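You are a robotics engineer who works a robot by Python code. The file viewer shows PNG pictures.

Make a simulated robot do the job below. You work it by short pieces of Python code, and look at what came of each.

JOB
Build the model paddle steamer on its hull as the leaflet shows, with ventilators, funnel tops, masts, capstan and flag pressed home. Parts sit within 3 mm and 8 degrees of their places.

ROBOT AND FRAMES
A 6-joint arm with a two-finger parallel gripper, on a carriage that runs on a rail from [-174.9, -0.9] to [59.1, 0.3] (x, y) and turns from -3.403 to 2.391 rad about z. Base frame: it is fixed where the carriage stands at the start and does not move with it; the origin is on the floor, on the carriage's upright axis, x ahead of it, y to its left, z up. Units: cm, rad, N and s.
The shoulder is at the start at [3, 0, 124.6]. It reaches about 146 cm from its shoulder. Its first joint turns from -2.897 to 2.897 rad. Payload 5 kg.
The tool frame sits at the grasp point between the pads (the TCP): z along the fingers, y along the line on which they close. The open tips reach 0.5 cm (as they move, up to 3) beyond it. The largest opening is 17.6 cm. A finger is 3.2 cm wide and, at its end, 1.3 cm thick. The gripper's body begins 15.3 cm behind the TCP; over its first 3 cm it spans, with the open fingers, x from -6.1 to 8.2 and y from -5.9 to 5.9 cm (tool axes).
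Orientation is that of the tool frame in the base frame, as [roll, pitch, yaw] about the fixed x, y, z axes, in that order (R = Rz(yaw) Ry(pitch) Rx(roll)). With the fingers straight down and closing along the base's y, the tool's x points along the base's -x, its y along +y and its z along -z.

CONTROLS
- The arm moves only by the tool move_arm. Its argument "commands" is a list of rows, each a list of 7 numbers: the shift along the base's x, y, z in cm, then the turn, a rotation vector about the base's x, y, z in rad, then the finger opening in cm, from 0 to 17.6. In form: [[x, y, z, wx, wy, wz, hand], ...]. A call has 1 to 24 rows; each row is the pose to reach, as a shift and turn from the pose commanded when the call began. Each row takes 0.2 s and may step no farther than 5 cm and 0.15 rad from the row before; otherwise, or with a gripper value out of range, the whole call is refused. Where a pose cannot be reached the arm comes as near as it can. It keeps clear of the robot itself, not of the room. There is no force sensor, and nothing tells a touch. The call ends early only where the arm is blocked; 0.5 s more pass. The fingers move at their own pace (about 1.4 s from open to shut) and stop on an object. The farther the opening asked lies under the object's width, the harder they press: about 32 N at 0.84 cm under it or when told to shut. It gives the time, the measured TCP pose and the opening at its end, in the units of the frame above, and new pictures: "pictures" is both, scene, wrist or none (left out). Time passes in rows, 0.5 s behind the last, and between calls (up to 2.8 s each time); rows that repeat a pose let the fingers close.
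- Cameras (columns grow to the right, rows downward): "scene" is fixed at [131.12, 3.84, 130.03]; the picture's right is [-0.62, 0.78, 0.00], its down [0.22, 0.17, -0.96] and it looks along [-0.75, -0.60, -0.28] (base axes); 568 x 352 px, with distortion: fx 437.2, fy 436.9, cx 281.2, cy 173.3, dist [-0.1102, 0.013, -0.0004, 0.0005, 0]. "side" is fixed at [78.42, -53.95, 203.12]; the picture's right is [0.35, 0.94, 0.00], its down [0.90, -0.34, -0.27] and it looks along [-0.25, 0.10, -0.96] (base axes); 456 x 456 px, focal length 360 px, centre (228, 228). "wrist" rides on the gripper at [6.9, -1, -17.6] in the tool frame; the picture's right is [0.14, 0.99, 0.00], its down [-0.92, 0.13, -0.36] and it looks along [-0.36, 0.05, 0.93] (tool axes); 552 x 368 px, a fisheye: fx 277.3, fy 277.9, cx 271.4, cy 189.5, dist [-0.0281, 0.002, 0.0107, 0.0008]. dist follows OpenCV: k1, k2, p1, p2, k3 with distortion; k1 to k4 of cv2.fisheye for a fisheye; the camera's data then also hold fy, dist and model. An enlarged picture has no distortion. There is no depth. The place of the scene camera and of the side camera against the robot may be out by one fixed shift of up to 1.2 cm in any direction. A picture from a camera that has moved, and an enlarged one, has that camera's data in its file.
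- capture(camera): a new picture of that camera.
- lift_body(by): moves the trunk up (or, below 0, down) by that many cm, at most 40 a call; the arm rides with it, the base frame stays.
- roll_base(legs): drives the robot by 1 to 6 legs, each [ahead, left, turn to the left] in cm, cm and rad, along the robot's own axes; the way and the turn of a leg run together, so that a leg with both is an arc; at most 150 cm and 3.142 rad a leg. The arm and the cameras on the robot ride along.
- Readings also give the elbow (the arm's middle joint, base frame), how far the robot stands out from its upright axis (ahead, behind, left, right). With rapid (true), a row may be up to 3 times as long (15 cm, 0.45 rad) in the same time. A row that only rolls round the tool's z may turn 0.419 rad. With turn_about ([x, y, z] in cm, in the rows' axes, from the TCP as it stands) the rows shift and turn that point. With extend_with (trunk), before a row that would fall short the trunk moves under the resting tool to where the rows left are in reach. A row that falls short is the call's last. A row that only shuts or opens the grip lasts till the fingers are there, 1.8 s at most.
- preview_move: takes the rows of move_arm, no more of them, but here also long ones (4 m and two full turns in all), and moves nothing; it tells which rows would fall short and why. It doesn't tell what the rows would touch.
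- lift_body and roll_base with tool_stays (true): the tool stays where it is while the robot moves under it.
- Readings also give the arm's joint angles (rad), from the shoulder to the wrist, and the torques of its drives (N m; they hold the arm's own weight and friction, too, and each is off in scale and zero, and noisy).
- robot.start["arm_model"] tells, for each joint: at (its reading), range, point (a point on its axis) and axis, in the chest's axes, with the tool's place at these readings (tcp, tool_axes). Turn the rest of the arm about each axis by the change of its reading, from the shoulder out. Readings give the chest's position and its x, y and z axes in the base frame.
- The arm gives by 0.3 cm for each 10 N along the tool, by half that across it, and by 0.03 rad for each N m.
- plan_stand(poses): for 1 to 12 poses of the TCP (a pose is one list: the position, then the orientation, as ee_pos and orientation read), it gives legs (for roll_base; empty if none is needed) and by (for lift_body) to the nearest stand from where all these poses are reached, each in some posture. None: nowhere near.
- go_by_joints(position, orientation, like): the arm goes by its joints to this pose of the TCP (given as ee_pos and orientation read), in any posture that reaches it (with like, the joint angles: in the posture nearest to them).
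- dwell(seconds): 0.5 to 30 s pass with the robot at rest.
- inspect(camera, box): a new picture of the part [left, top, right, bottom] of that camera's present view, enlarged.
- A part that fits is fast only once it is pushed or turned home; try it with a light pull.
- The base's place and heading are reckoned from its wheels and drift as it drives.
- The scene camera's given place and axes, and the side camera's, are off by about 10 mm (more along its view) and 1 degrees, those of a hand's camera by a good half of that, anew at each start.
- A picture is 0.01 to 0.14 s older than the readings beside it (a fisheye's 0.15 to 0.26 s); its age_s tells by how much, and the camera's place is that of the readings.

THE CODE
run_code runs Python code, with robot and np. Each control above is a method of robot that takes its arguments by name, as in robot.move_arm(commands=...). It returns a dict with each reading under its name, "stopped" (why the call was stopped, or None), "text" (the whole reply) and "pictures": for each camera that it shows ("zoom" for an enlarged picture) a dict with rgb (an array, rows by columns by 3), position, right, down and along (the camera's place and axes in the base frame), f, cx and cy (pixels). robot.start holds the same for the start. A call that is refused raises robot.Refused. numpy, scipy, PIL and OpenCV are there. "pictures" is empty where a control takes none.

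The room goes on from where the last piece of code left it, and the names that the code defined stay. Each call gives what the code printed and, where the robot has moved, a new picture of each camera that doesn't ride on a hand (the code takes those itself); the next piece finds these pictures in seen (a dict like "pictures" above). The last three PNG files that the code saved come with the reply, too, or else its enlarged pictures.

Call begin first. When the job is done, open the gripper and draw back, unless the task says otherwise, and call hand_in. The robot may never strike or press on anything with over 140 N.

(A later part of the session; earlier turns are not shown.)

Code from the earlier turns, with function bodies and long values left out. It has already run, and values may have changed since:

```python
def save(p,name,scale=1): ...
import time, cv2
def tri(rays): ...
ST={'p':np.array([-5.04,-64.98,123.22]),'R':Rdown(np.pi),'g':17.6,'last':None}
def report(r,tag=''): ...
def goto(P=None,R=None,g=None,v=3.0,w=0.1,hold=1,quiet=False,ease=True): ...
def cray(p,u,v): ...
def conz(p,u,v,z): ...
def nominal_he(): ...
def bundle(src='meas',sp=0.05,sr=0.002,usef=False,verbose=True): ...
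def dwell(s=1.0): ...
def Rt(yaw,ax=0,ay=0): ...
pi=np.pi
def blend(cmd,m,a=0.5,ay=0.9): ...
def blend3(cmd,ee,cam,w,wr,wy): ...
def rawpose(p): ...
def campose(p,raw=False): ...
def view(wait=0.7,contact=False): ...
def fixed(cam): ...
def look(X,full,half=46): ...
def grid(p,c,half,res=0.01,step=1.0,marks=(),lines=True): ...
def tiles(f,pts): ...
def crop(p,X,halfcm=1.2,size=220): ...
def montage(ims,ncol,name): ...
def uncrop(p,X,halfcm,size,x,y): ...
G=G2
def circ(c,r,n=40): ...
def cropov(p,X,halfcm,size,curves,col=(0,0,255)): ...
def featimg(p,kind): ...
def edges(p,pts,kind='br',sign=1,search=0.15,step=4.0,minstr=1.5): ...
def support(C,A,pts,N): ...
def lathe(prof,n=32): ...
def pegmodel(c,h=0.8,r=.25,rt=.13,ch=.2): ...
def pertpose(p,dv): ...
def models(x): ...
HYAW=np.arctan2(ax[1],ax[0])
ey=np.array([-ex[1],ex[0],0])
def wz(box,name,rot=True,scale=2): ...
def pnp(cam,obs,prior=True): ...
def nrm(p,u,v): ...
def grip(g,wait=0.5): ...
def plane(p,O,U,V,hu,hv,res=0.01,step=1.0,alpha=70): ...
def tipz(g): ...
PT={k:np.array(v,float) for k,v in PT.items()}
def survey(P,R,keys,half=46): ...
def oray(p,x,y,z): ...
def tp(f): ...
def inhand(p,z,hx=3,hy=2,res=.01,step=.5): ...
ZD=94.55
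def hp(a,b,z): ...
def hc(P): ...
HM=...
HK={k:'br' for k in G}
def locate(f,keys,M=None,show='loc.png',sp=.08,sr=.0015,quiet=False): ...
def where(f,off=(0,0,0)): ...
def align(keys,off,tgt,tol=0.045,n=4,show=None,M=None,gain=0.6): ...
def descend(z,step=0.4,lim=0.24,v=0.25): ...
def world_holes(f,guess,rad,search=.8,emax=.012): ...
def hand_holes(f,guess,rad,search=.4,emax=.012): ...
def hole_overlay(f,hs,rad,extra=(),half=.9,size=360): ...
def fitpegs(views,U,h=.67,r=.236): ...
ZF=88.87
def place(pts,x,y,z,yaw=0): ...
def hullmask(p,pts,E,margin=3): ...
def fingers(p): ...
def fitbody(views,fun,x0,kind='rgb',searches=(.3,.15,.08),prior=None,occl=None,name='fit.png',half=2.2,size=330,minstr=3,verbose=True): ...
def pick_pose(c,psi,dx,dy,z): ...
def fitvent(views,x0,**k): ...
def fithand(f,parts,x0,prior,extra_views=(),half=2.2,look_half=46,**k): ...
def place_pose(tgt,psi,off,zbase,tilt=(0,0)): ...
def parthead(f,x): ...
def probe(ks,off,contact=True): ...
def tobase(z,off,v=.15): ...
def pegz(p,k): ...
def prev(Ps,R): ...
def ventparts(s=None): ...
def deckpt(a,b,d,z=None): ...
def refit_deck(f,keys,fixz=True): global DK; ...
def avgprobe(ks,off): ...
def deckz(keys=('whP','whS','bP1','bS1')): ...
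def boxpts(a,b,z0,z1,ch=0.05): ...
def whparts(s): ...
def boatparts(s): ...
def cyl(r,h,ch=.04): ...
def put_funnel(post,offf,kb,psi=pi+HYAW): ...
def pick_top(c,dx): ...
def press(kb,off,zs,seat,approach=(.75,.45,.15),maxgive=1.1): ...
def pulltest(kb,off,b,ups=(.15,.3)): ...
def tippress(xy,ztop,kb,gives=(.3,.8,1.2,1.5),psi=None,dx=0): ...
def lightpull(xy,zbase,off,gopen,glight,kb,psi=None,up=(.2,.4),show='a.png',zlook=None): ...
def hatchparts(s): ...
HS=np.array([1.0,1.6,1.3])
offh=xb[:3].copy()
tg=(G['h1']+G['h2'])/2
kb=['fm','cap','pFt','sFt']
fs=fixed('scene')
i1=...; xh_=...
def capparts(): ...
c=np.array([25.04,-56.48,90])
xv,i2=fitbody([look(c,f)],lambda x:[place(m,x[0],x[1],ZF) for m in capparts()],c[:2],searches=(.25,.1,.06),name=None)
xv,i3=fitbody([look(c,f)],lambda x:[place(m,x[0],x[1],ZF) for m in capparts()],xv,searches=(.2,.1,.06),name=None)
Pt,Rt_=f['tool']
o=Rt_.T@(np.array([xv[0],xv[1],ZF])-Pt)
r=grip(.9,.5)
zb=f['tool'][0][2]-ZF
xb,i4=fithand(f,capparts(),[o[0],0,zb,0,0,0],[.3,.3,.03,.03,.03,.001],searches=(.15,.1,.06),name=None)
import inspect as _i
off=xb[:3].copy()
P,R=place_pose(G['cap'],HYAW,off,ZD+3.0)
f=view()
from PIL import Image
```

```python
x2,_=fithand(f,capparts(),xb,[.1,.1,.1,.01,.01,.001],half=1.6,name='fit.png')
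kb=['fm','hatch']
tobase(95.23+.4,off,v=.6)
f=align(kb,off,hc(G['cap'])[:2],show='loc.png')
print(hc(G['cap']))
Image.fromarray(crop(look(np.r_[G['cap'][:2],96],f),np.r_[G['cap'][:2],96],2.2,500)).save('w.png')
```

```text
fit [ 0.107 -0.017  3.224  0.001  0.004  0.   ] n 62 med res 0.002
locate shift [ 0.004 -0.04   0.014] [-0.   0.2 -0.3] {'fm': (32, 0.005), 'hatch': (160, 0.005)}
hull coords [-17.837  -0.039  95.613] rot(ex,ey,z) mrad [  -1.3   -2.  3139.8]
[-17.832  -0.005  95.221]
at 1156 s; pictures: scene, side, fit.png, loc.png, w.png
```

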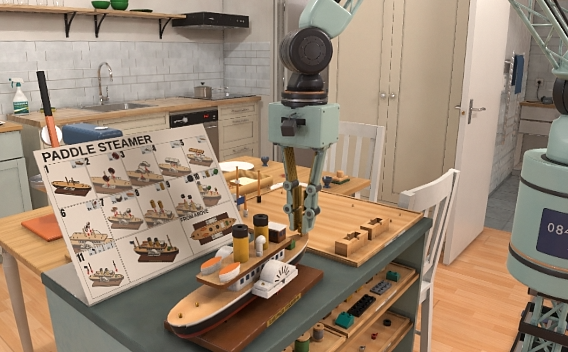

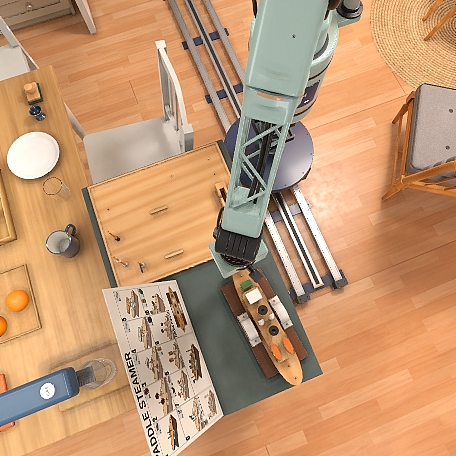

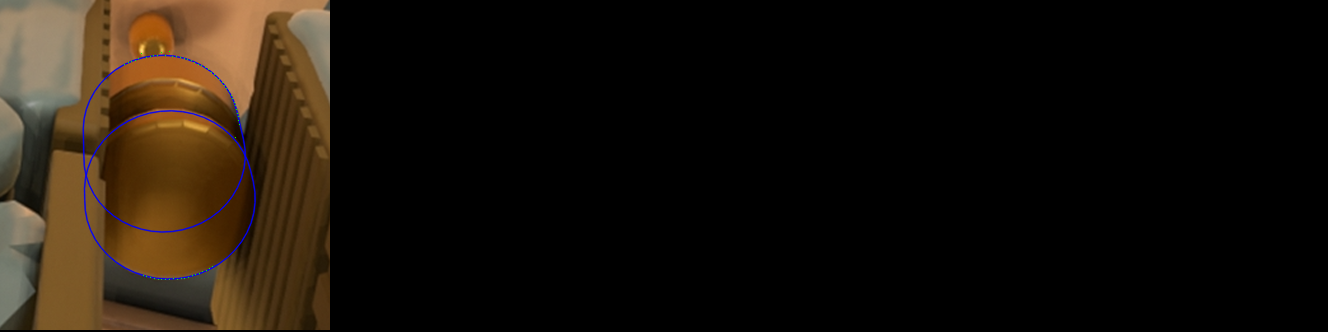

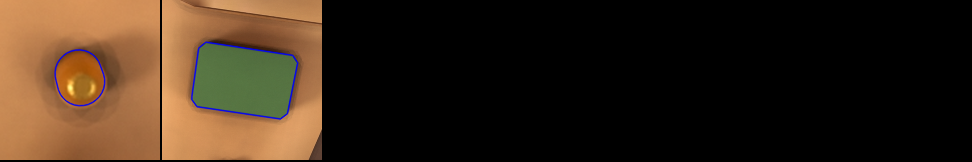

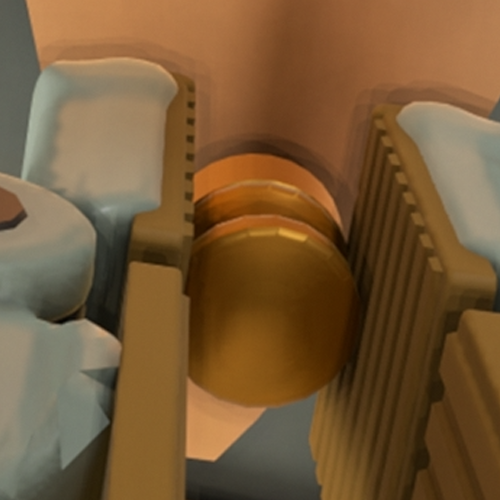

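```python
goto(ST['p']+.02*ey,quiet=True)
res=press(kb,off,(.1,.4),ZD,approach=(.75,.45,.2),maxgive=.5)
f=res[0]
x2,_=fithand(f,capparts(),xb,[.1,.1,.2,.01,.01,.001],half=1.6,name='fit.png')
```

```text
cmd base z 95.30  true [-17.88   0.    95.29] give [-0.05 -0.02 -0.01] tq -67.55 -10.88 gap 1.61
cmd base z 95.00  true [-17.88   0.01  94.98] give [-0.05 -0.01 -0.02] tq -69.2 -9.9 gap 1.61
cmd base z 94.75  true [-17.89   0.02  94.74] give [-0.06 -0.   -0.01] tq -67.14 -10.14 gap 1.61
cmd base z 94.45  true [-17.83  -0.    94.57] give [-0.01 -0.02  0.12] tq -65.4 -9.05 gap 1.61
cmd base z 94.15  true [-17.83  -0.01  94.54] give [-0.01 -0.03  0.39] tq -56.32 -9.4 gap 1.61
fit [ 0.07  -0.003  3.318  0.002 -0.002  0.   ] n 61 med res 0.003
at 1164 s; pictures: scene, side, fit.png
```

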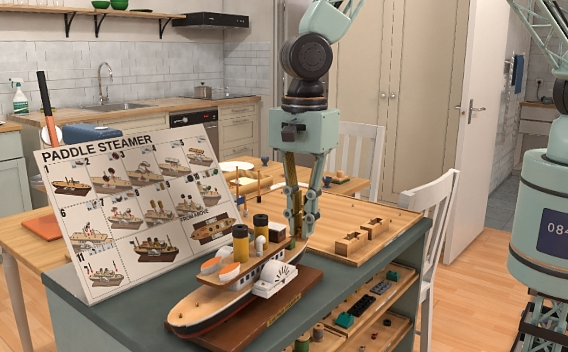

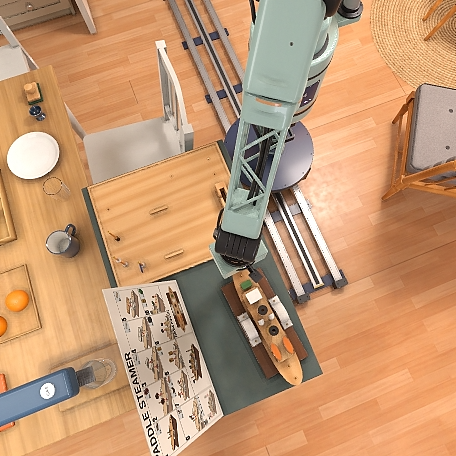

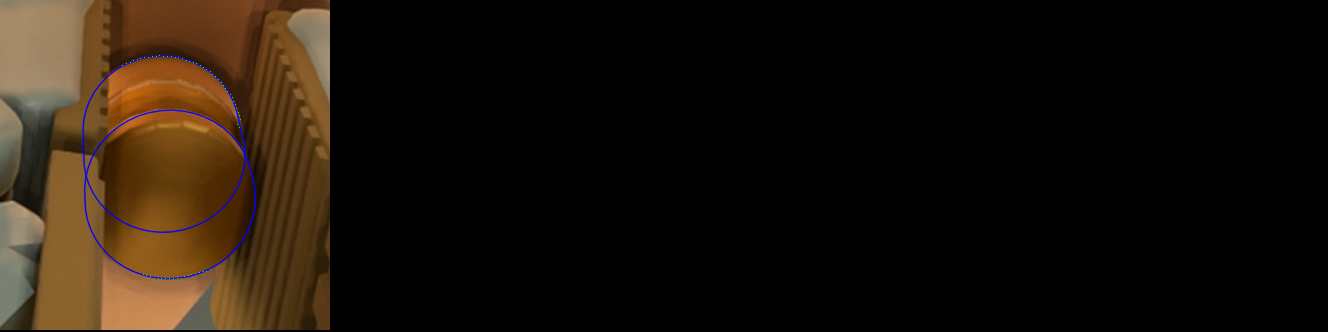

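```python
st=hp(19,0,93.5)
pa=look(st,fixed('scene'))
tobase(ZD-.8,off); f,b,d=probe(kb,off)
pb=look(st,fixed('scene'))
tobase(ZD-.05,off,v=.3); f,b,d=probe(kb,off)
pc=look(st,fixed('scene'))
def shift(p,q):
    a=cv2.cvtColor(p['rgb'],cv2.COLOR_RGB2GRAY).astype('float32'); b=cv2.cvtColor(q['rgb'],cv2.COLOR_RGB2GRAY).astype('float32'); return np.round(cv2.phaseCorrelate(a,b)[0],2)
print(shift(pa,pb),shift(pb,pc))
montage([crop(p,st,3.5,380) for p in (pa,pb,pc)],3,'a.png')
```

```text
cmd base z 93.75  true [-17.84  -0.01  94.23] give [-0.02 -0.03  0.48] tq -57.24 -9.04 gap 1.55
cmd base z 94.50  true [-17.88  -0.01  94.47] give [-0.06 -0.03 -0.03] tq -68.77 -10.84 gap 1.55
[0.   0.01] [0. 0.]
at 1167 s; pictures: scene, side, a.png
```

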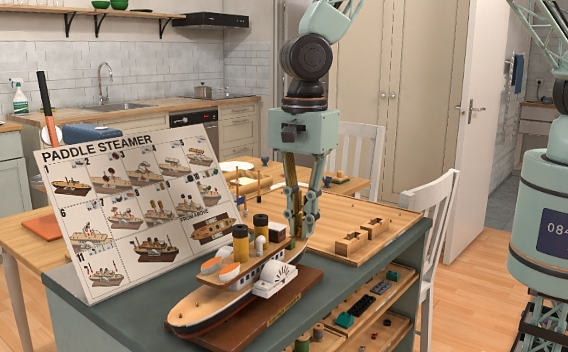

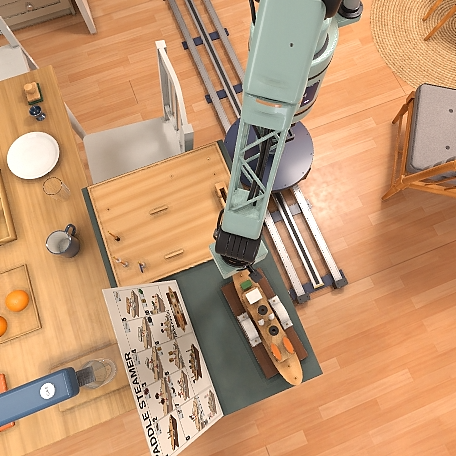

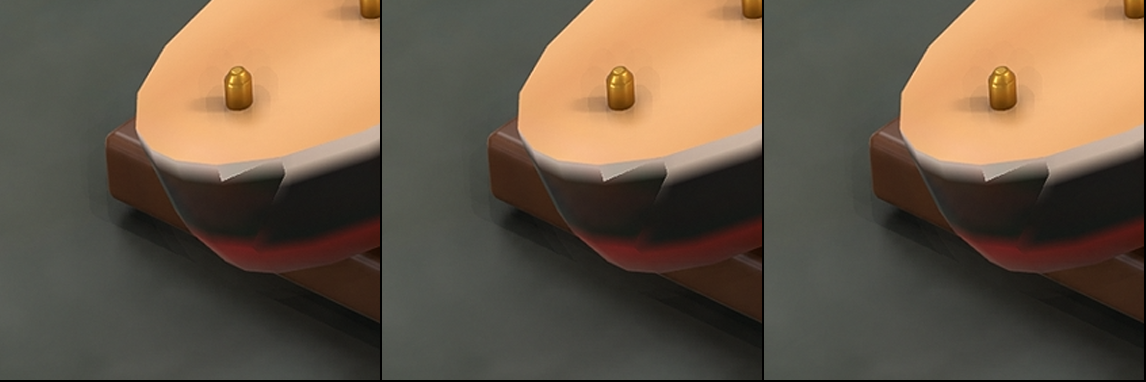

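```python
grip(2.6,.6); goto(ST['p']+[0,0,3.2],v=1,quiet=True); grip(0,.6)
def tippress2(xy,ztop,kb,gives,psi,watch,dx=0):
    off=np.array([dx,0,2.57]); P,R=place_pose(xy,psi,off,ztop+.5); goto(P,R,v=.8,quiet=True)
    f=align(kb,off,hc(np.r_[xy[:2],0])[:2],tol=.08,n=3)
    p0=look(watch,fixed('scene')); tobase(ztop+.1,off)
    for g_ in gives:
        tobase(ztop-g_,off); f,b,d=probe(kb,off); s=shift(p0,look(watch,fixed('scene')))
        print('   hull shift px',s)
        if abs(s).max()>1.0: print('HULL MOVES'); break
    dwell(1); p=look(np.r_[xy[:2],ztop],fixed('scene'))
    tobase(ztop+.2,off,v=.3); goto(ST['p']+[0,0,1.0],v=.6,quiet=True); return p
p=tippress2(G['cap'],96.7,kb,(.3,.7,1.0,1.3,1.5),HYAW,st)
Image.fromarray(crop(p,np.r_[G['cap'][:2],96.2],3,500)).save('a.png')
```

```text
locate shift [-0.043 -0.027  0.005] [ 0.1  0.1 -0.1] {'fm': (30, 0.006), 'hatch': (160, 0.003)}
hull coords [-17.97   -0.002  97.245] rot(ex,ey,z) mrad [  -3.4   -0.6 3138.7]
hull coords [-17.886   0.052  97.248] rot(ex,ey,z) mrad [  -2.8   -0.3 3138.8]
cmd base z 96.40  true [-17.82  -0.01  96.77] give [-0.08  0.    0.37] tq -57.23 -6.76 gap 0.02
   hull shift px [-0.01 -0.01]
cmd base z 96.00  true [-17.81  -0.02  96.76] give [-0.07 -0.01  0.76] tq -51.85 -6.76 gap 0.02
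   hull shift px [-0.01 -0.01]
cmd base z 95.70  true [-17.81  -0.02  96.75] give [-0.07 -0.01  1.05] tq -44.53 -6.44 gap 0.02
   hull shift px [-0.01 -0.01]
cmd base z 95.40  true [-17.81  -0.02  96.75] give [-0.07 -0.01  1.35] tq -41.32 -4.57 gap 0.02
   hull shift px [ 0.   -0.01]
cmd base z 95.20  true [-17.81  -0.02  96.74] give [-0.07 -0.01  1.54] tq -36.35 -2.86 gap 0.02
   hull shift px [-0.01 -0.01]
at 1185 s; pictures: scene, side, a.png
```

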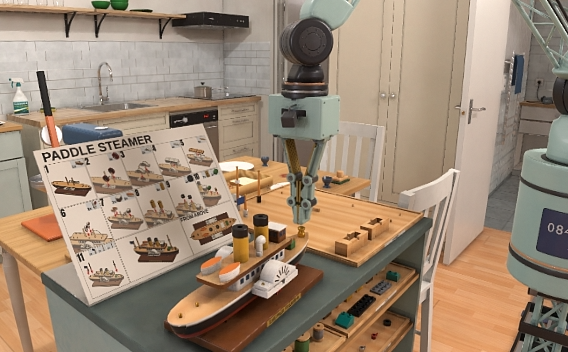

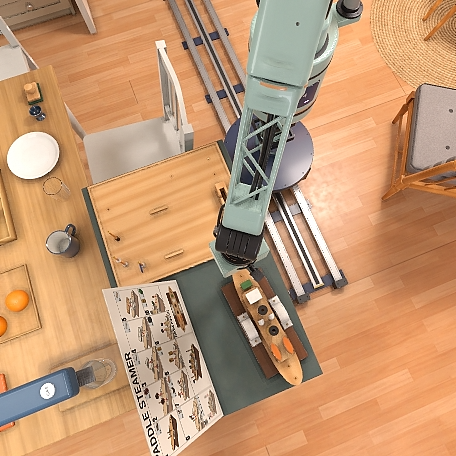

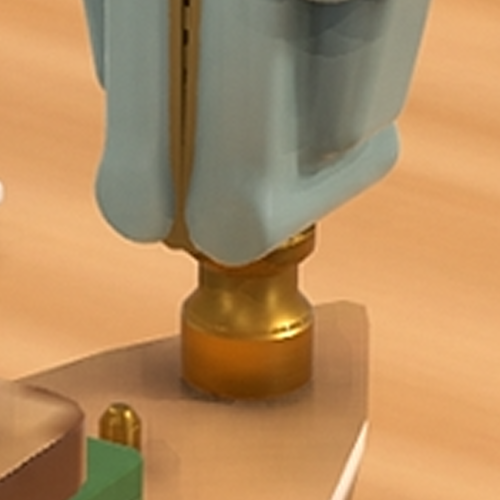

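```python
pics=lightpull(G['cap'],ZD,np.array([0.05,0,3.24]),2.6,1.38,kb,psi=HYAW,zlook=95.4)
```

```text
locate shift [-0.019 -0.027  0.003] [ 0.   0.1 -0.8] {'fm': (34, 0.005), 'hatch': (160, 0.003)}
hull coords [-17.937  -0.     94.501] rot(ex,ey,z) mrad [  -1.9   -0.8 3139.7]
hull coords [-17.801  -0.038  94.513] rot(ex,ey,z) mrad [  -2.3    0.1 3140.4]
cmd base z 94.55  true [-17.8   -0.02  94.5 ] give [-0.04 -0.01 -0.05] tq -67.91 -11.4 gap 1.62
cmd base z 94.75  true [-17.85  -0.02  94.69] give [-0.09 -0.02 -0.06] tq -71.41 -12.86 gap 1.62
cmd base z 94.95  true [-17.81  -0.07  94.89] give [-0.05 -0.07 -0.06] tq -67.41 -12.27 gap 1.62
at 1196 s; pictures: scene, side, a.png
```

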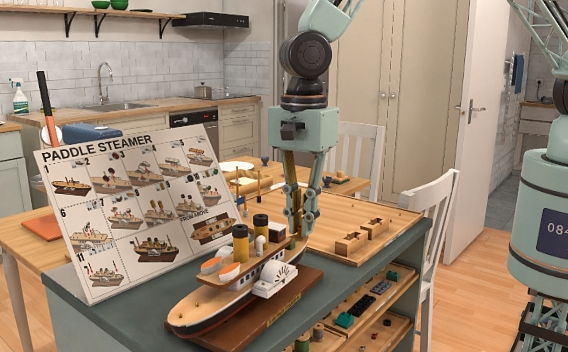

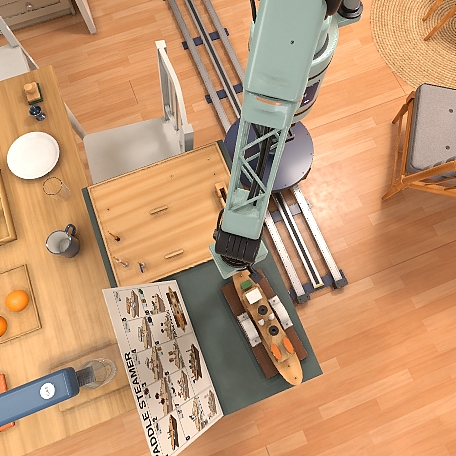

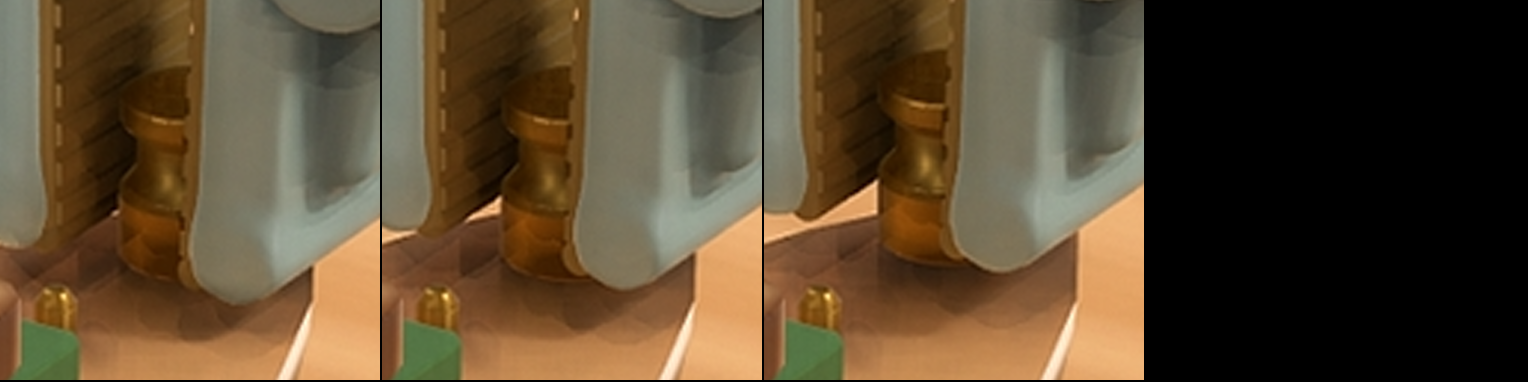

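```python
o2=np.array([0.05,0,3.24])
tobase(ZD+.1,o2); f,b,d=probe(kb,o2); tobase(ZD,o2); f,b,d=probe(kb,o2)
c=np.r_[G['cap'][:2],95.4]; q1=look(c,fixed('scene'))
grip(2.6,.6); goto(ST['p']+[0,0,3.2],v=1,quiet=True); grip(0,.6)
q2=look(c,fixed('scene'))
p=tippress2(G['cap'],96.7,kb,(.3,.8,1.3,1.7),HYAW,st)
dwell(.6); q3=look(c,fixed('scene'))
montage([crop(q,c,2.2,380) for q in (pics[0],q1,q2,q3)],4,'a.png')
```

```text
cmd base z 94.65  true [-17.82  -0.07  94.66] give [-0.06 -0.07  0.01] tq -65.02 -10.5 gap 1.62
cmd base z 94.55  true [-17.82  -0.07  94.66] give [-0.06 -0.07  0.11] tq -64.73 -8.86 gap 1.62
locate shift [-0.028  0.024 -0.07 ] [ 0.1  0.1 -0.9] {'fm': (31, 0.006), 'hatch': (160, 0.006)}
hull coords [-17.858   0.084  97.121] rot(ex,ey,z) mrad [  -3.8    0.2 3140.1]
hull coords [-17.81   -0.009  97.114] rot(ex,ey,z) mrad [  -4.2   -0.2 3140.4]
cmd base z 96.40  true [-17.81   0.01  96.77] give [-0.01  0.06  0.37] tq -59.56 -11.07 gap 0.01
   hull shift px [ 0.01 -0.01]
cmd base z 95.90  true [-17.81  -0.01  96.79] give [-0.01  0.05  0.89] tq -48.64 -6.92 gap 0.01
   hull shift px [0. 0.]
cmd base z 95.40  true [-17.81  -0.01  96.78] give [-0.01  0.06  1.38] tq -38.67 -3.09 gap 0.01
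   hull shift px [ 0. -0.]
cmd base z 95.00  true [-17.81  -0.01  96.78] give [-0.01  0.06  1.78] tq -31.65 -3.04 gap 0.01
   hull shift px [0.01 0.  ]
at 1217 s; pictures: scene, side, a.png
```

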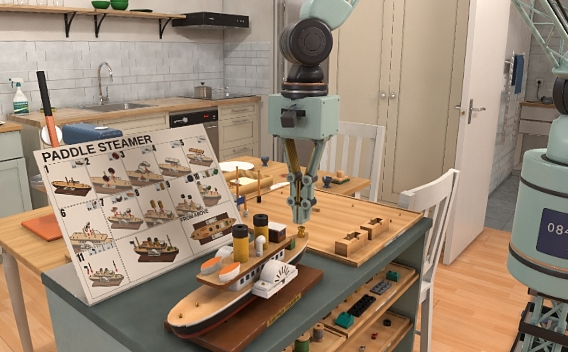

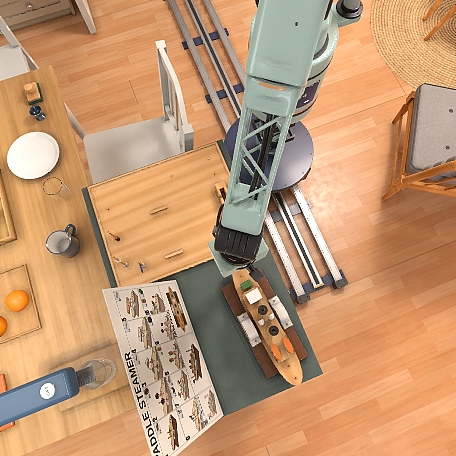

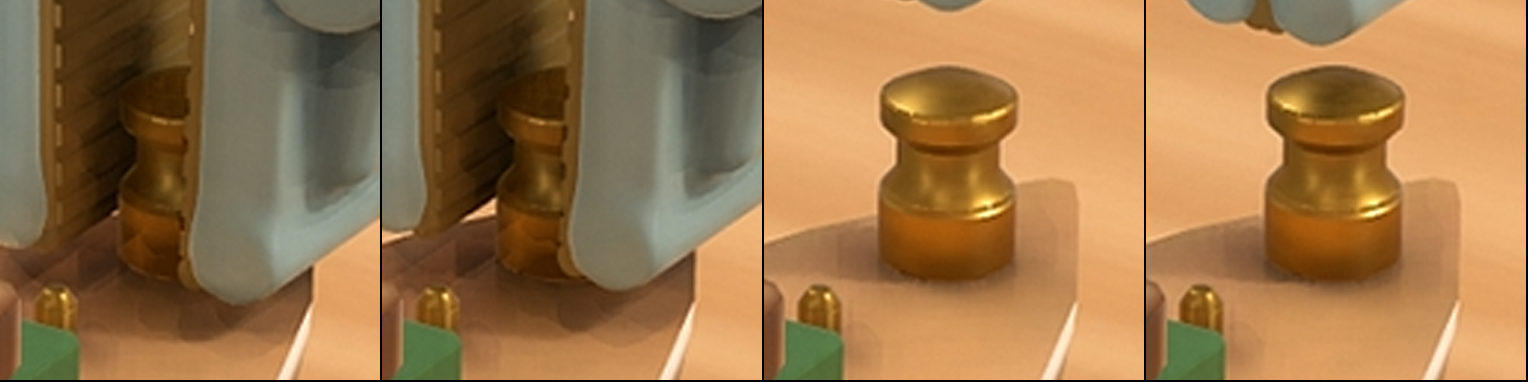

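```python
pics2=lightpull(G['cap'],ZD,np.array([0.05,0,3.24]),2.6,1.51,kb,psi=HYAW,zlook=95.4,up=(.15,.3),show='b.png')
grip(2.6,.6); goto(ST['p']+[0,0,3.5],v=1,quiet=True); dwell(.6); q4=look(c,fixed('scene'))
montage([crop(q,c,2.2,300) for q in pics2+[q3,q4]],5,'b.png')
print(shift({'rgb':crop(q3,c+[0,0,0],1.3,300)},{'rgb':crop(q4,c,1.3,300)}),shift({'rgb':crop(q3,c+[0,0,0],1.3,300)},{'rgb':crop(q2,c,1.3,300)}))
```

```text
locate shift [-0.084  0.039 -0.021] [0.1 0.1 0.2] {'fm': (34, 0.004), 'hatch': (160, 0.003)}
hull coords [-17.882  -0.012  94.507] rot(ex,ey,z) mrad [  -3.4    0.1 3139.9]
cmd base z 94.55  true [-17.88  -0.02  94.52] give [-0.05 -0.01 -0.03] tq -67.47 -10.81 gap 1.58
cmd base z 94.70  true [-17.91  -0.01  94.55] give [-0.09 -0.   -0.15] tq -67.98 -9.69 gap 1.58
cmd base z 94.85  true [-17.91  -0.01  94.7 ] give [-0.08 -0.01 -0.15] tq -69.6 -11.17 gap 1.58
[0.09 0.06] [-4.42  0.24]
at 1230 s; pictures: scene, side, b.png
```

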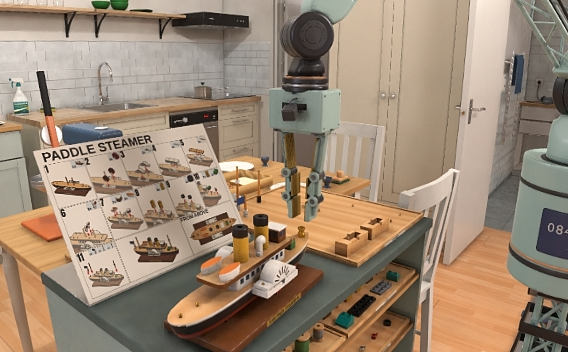

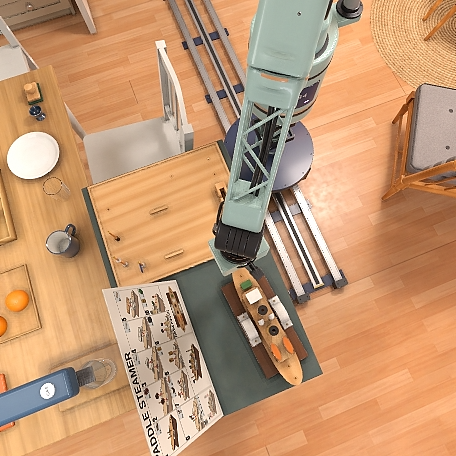

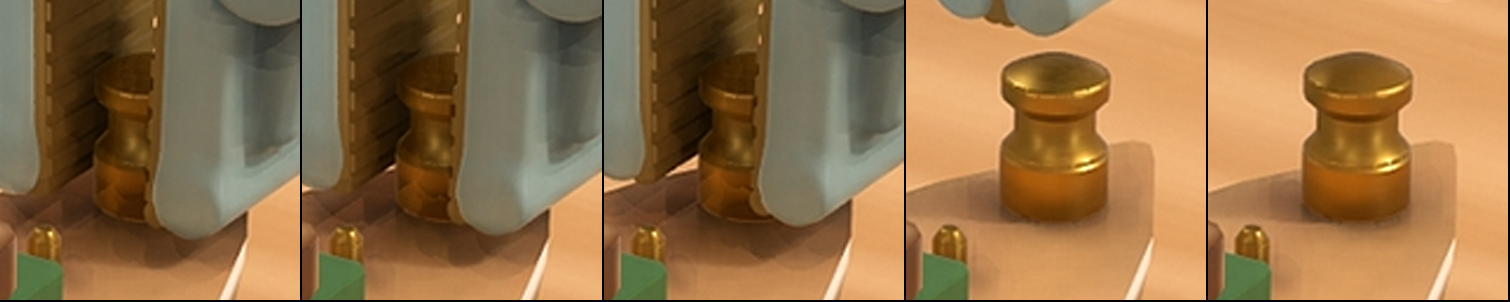

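```python
goto([ST['p'][0],ST['p'][1],110],quiet=True)
fs=fixed('scene')
z1=robot.inspect(camera='scene',box=[72,245,132,300])['pictures']['zoom']
z2=robot.inspect(camera='scene',box=[118,220,188,275])['pictures']['zoom']
z3=robot.inspect(camera='scene',box=[178,203,248,252])['pictures']['zoom']
for z,n in zip((z1,z2,z3),'abc'): Image.fromarray(cv2.resize(z['rgb'],None,fx=1.6,fy=1.6,interpolation=cv2.INTER_CUBIC)).save(n+'.png')
```

```text
at 1231 s; pictures: scene, side, a.png, b.png, c.png
```

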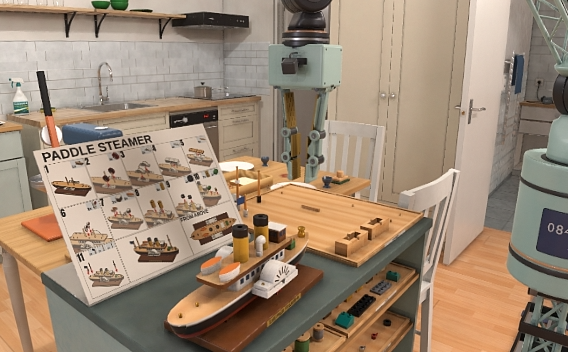

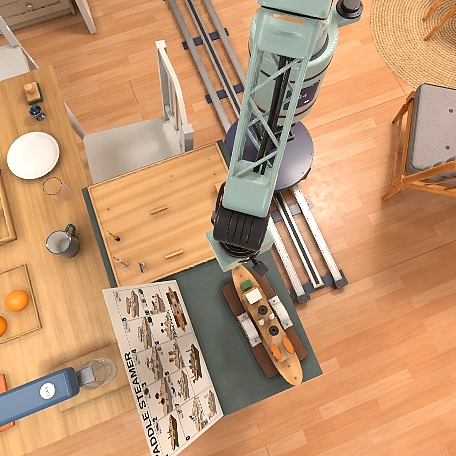

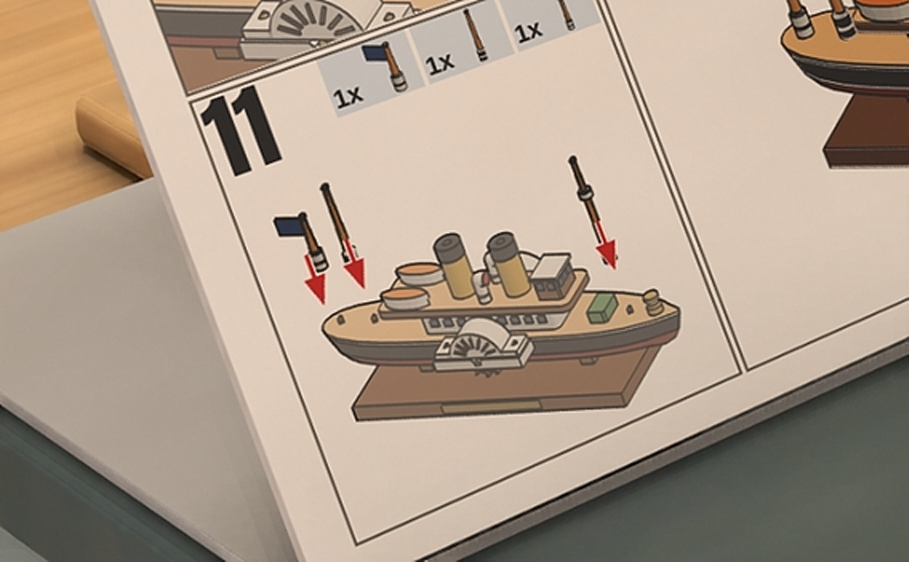

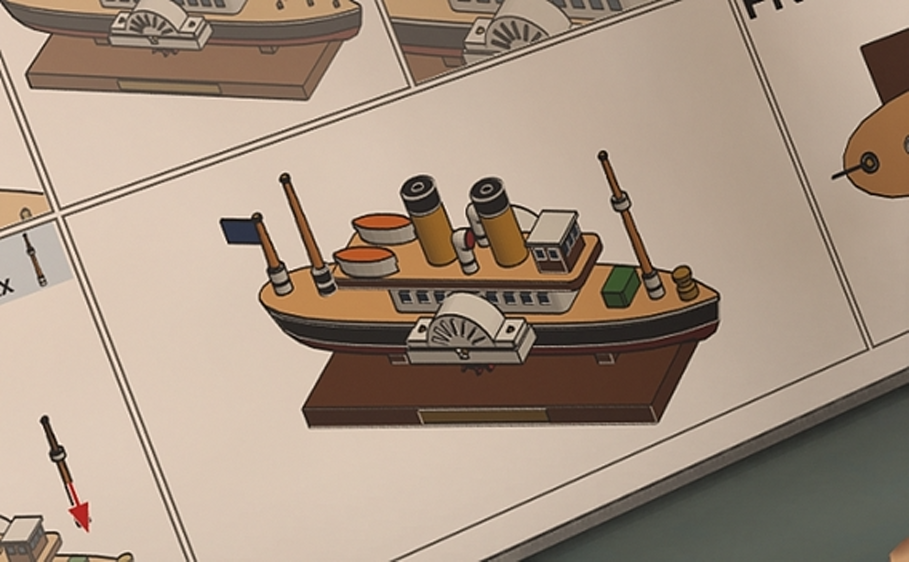

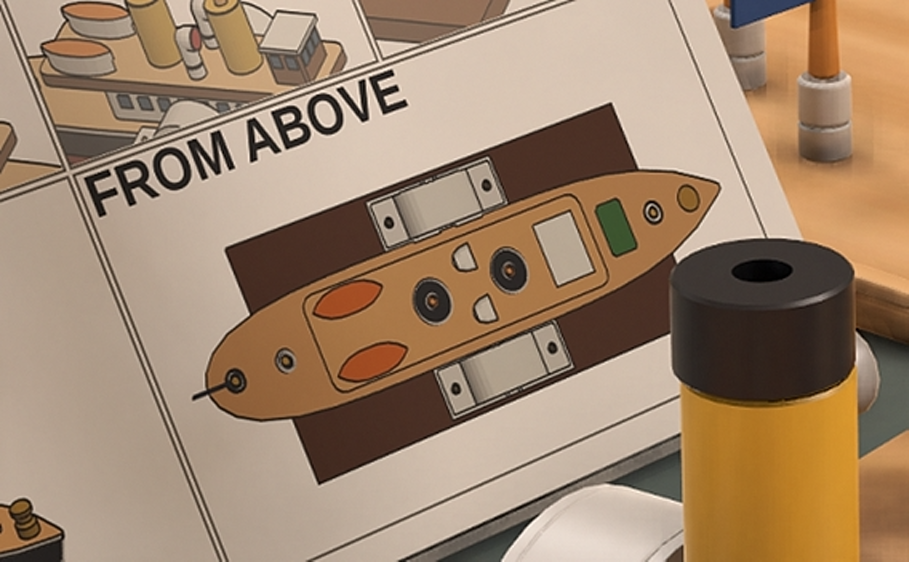

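```python
PT['flag']=np.array([52.3,-72.5,92.]); PT['fmast']=np.array([49.5,-77.5,95.]); PT['mmast']=np.array([40.5,-77.5,94.])
ks=['flag','fmast','mmast']
goto([52,-58,110],Rt(pi/2),g=12,quiet=True)
S=[]
S.append(survey([46,-62,99],Rt(pi/2),ks,half=60))
goto([40,-64,108],quiet=True)
S.append(survey([30,-66,100],Rt(pi*0.8),ks,half=60))
goto([34,-68,108],quiet=True)
S.append(survey([43,-73,107],Rt(pi*0.6),ks,half=60))
montage([s['full']['rgb'] for s in S],3,'a.png') if False else Image.fromarray(np.hstack([s['full']['rgb'] for s in S])).save('a.png')
ims=[]
for s in S:
    for k in ks: ims.append(crop(s[k],PT[k],6,400) if k in s else np.zeros((400,400,3),'uint8'))
montage(ims,3,'b.png')
```

```text
t 1237.3 pos [ 45.98 -61.94  98.91] err [-0.02  0.06 -0.09] rot [ 1. -4. -1.] gap 11.92 stop None
 t 1242.3 pos [ 30.1  -66.02  99.87] err [ 0.1  -0.02 -0.13] rot [ 3. -1.  3.] gap 11.92 stop None
 t 1247.0 pos [ 42.85 -73.1  107.02] err [-0.15 -0.1   0.02] rot [ 4. -2. -1.] gap 11.92 stop None
at 1248 s; pictures: scene, side, a.png, b.png
```

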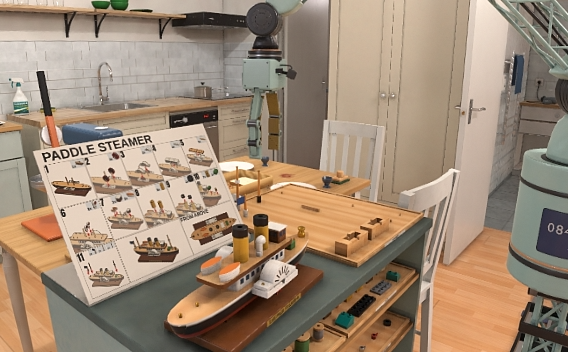

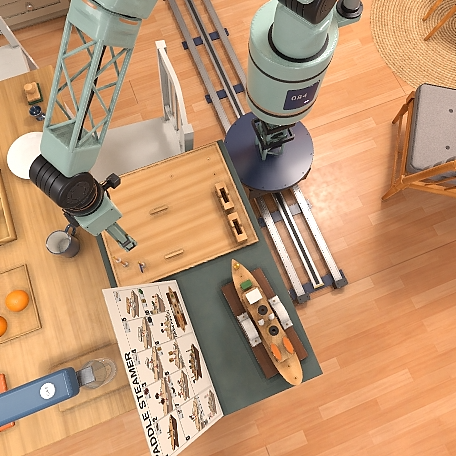

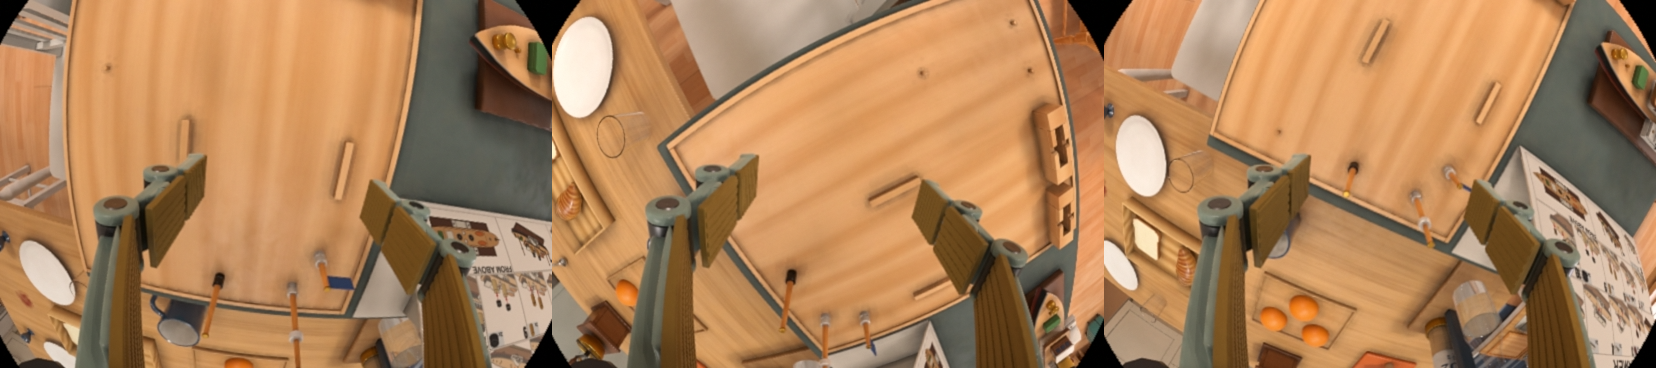

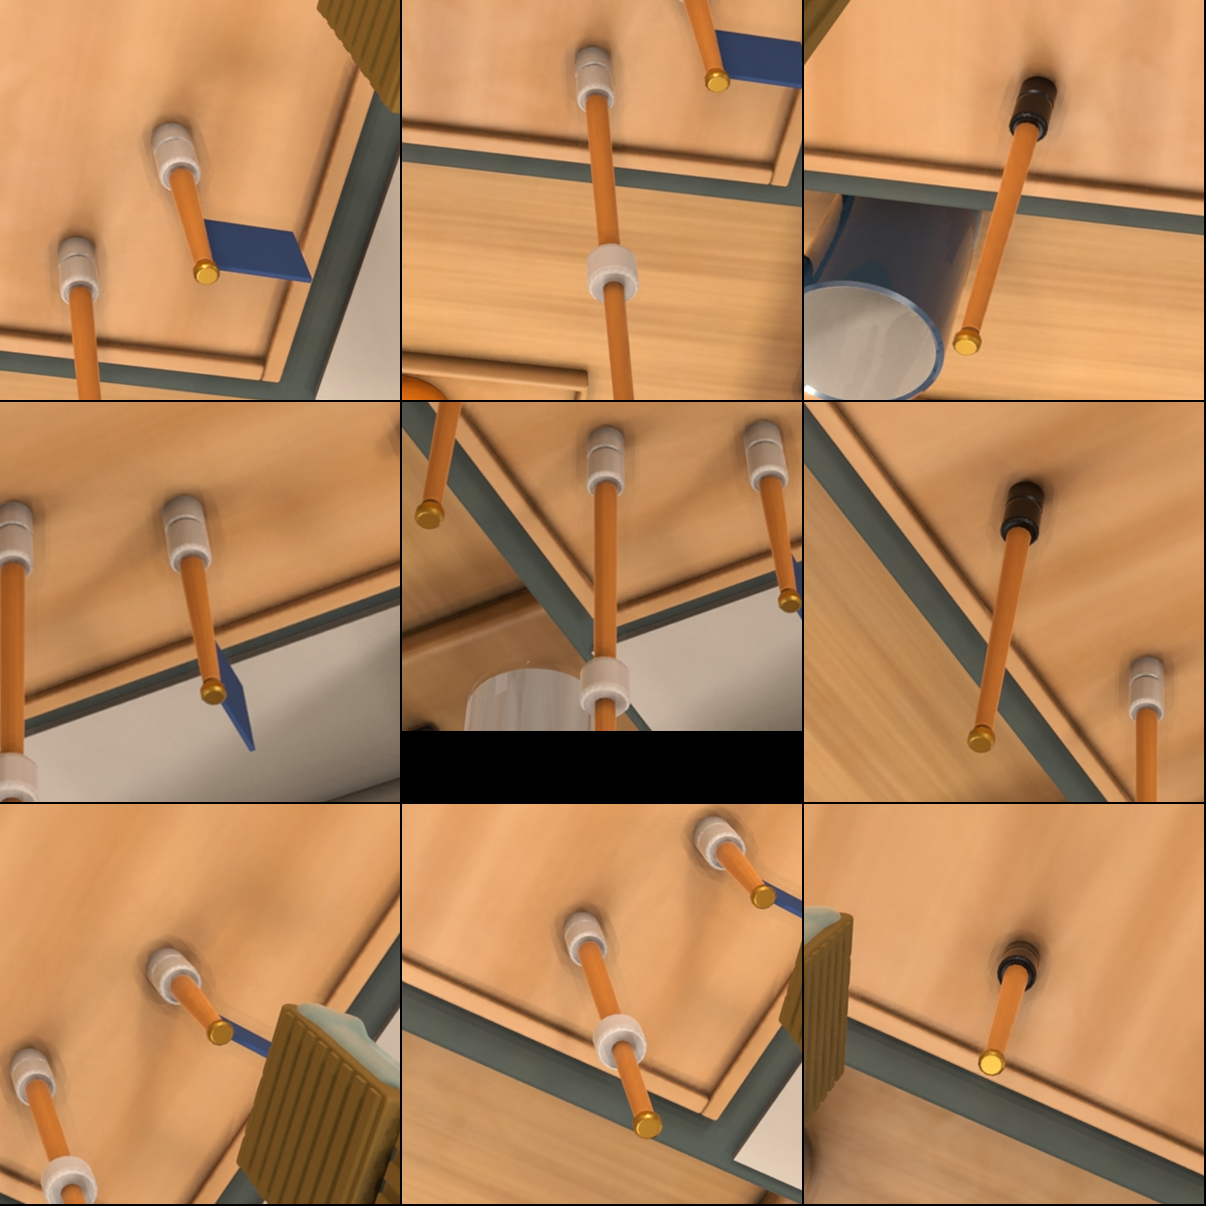

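```python
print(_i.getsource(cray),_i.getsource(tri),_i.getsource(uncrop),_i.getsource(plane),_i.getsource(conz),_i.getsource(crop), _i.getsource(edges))
fs=fixed('scene'); SC={k:look(PT[k],fs,46) for k in ks}
montage([crop(SC[k],PT[k],7,620) for k in ks],3,'a.png')
```

```text
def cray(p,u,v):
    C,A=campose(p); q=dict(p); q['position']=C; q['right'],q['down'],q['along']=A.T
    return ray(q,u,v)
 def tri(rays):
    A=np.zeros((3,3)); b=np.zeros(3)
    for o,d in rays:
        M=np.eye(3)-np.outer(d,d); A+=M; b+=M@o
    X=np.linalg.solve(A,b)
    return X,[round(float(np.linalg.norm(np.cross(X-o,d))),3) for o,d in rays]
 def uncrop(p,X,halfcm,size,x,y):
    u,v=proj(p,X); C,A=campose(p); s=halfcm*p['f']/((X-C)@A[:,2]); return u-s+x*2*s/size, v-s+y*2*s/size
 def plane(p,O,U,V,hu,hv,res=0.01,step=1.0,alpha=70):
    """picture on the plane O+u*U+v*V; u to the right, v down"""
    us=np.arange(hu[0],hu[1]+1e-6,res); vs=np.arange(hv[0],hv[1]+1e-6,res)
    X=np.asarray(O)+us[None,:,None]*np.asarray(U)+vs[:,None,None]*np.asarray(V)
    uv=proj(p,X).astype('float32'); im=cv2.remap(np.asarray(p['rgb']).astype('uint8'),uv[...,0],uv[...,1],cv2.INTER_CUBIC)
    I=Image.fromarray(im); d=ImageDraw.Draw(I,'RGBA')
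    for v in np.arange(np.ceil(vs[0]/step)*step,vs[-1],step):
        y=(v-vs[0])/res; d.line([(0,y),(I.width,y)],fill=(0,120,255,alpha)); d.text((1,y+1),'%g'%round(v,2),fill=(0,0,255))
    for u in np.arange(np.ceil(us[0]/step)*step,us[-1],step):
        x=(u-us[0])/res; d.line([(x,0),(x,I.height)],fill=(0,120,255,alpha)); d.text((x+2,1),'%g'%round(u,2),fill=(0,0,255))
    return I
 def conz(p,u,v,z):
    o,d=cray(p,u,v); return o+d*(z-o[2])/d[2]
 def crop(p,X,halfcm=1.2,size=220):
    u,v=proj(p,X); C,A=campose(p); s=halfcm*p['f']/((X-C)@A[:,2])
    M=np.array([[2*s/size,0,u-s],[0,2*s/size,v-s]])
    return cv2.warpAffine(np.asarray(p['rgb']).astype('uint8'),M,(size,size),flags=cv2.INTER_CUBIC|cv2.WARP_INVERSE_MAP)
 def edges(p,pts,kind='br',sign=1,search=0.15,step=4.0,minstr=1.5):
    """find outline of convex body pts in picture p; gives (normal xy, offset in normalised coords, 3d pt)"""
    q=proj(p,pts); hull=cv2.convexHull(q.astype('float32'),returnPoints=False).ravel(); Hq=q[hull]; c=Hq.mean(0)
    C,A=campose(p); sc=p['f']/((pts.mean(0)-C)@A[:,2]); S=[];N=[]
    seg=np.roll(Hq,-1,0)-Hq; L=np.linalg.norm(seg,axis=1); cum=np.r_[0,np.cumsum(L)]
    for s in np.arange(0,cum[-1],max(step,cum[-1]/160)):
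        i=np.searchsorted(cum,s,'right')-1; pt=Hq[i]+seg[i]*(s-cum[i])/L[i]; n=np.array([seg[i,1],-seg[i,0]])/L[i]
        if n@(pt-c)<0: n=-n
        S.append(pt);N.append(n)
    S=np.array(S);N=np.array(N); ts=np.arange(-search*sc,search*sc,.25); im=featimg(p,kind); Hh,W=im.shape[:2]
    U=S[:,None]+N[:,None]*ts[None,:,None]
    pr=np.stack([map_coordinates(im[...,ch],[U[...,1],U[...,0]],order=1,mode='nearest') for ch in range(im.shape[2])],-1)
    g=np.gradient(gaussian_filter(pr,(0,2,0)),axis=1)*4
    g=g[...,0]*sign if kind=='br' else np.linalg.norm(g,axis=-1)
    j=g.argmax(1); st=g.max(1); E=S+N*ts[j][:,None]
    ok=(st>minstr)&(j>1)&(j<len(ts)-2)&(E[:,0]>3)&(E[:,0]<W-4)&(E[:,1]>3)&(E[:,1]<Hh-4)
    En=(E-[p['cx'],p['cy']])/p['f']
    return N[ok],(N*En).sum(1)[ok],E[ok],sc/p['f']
at 1248 s; pictures: a.png
```

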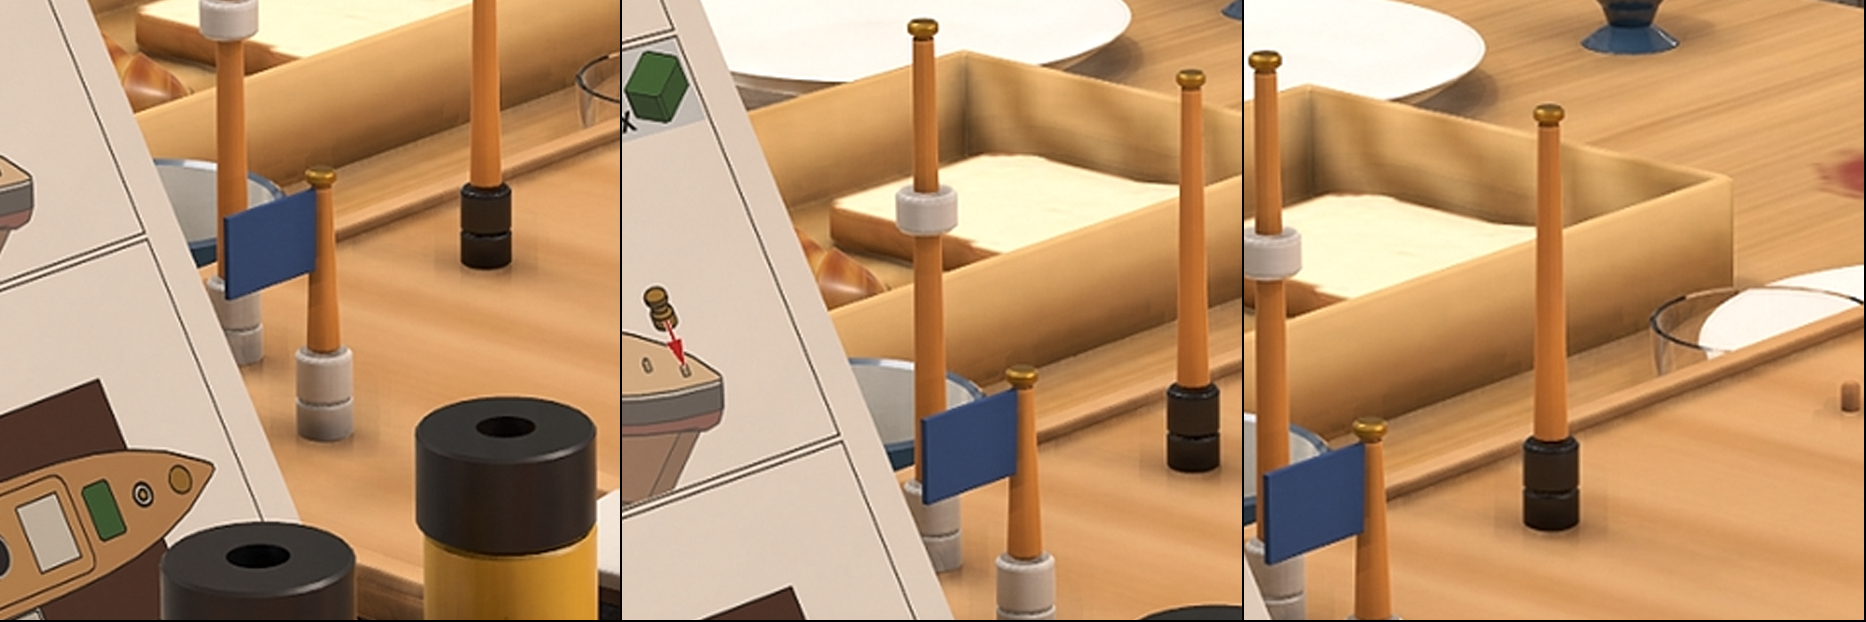

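```python
ob={'flag':[(S[0],206,273),(S[1],213,290),(S[2],220,229)],'fmast':[(S[2],246,322)],'mmast':[(S[0],162,346),(S[1],176,338),(S[2],187,259)]}
sc={'flag':(320,170),'fmast':(301,22),'mmast':(304,108)}
TOP={}
for k in ks:
    rays=[cray(s[k],*uncrop(s[k],PT[k],6,400,x,y)) for s,x,y in ob[k]]+[cray(SC[k],*uncrop(SC[k],PT[k],7,620,*sc[k]))]
    TOP[k],e=tri(rays); print(k,TOP[k].round(2),e)
ims=[]
for k in ks:
    C,A=campose(SC[k]); d=TOP[k]-C; U=np.array([d[1],-d[0],0]); U/=np.linalg.norm(U)
    ims.append(np.array(plane(SC[k],[TOP[k][0],TOP[k][1],ZF],U,[0,0,-1],(-2.6,1.5),(-13,.7),res=.0125,step=.5,alpha=50)))
Image.fromarray(np.hstack(ims)).save('a.png')
```

```text
flag [ 51.87 -72.46  95.17] [0.013, 0.062, 0.033, 0.071]
fmast [ 49.62 -77.43 101.72] [0.033, 0.033]
mmast [ 40.59 -77.5   98.69] [0.034, 0.07, 0.036, 0.055]
at 1248 s; pictures: a.png
```

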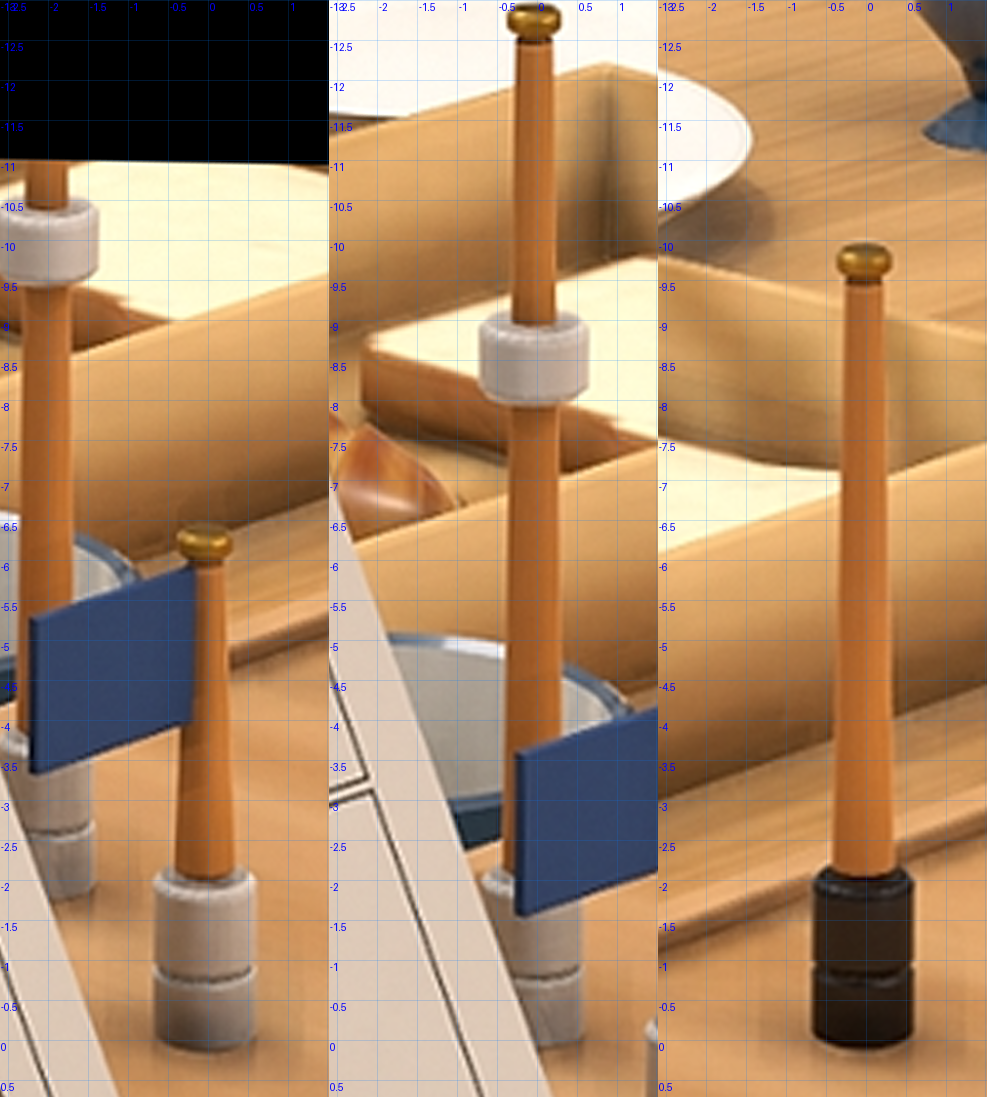

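```python
HGT={'flag':6.25,'mmast':9.8,'fmast':12.8}
def mparts(k,H=None,rf=.635,cloth=True):
    H=HGT[k] if H is None else H
    ps=[lathe([(rf-.06,0),(rf,.07),(rf,1.85),(rf-.12,2.0)],40),lathe([(.38,2.0),(.235,H-.4)],24),lathe([(.22,H-.4),(.345,H-.27),(.345,H-.13),(.22,H)],24)]
    if k=='fmast': ps.append(lathe([(.6,8.05),(.68,8.13),(.68,8.82),(.6,8.9)],40))
    if k=='flag' and cloth: ps.append(np.array([[x,y,z] for x in (.2,CL[0]) for y in (-.07,.07) for z in (CL[1],CL[2])]))
    return ps
CL=[2.9,3.95,5.8]
FX={}; allims=[]
for k in ks:
    vs=[s[k] for s in S]+[SC[k]]
    if k=='flag':
        def fun(x):
            CL[:]=x[5:8]; return [place(m,x[0],x[1],x[2],x[4]) for m in mparts(k,x[3])]
        x0=[*TOP[k][:2],ZF+.03,HGT[k],0,2.9,3.95,5.8]; pr=[.3,.3,.1,.2,.2,.5,.3,.3]
    else:
        def fun(x): return [place(m,x[0],x[1],x[2]) for m in mparts(k,x[3])]
        x0=[*TOP[k][:2],ZF+.03,HGT[k]]; pr=[.3,.3,.1,.2]
    FX[k],ims=fitbody(vs,fun,x0,prior=pr,half=HGT[k]*.55,size=400,name=None,searches=(.25,.15,.08)); allims+=ims
montage(allims,4,'fit.png')
g0=look(ST['p']+[0,0,4],fixed('scene'),60)
Image.fromarray(g0['rgb']).save('a.png')
```

```text
fit [ 51.885 -72.469  88.929   6.344  -0.01    2.949   4.058   5.948] n 587 med res 0.018
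fit [ 49.627 -77.473  88.922  12.853] n 753 med res 0.022
fit [ 40.602 -77.509  88.949   9.831] n 656 med res 0.016
at 1248 s; pictures: fit.png, a.png
```

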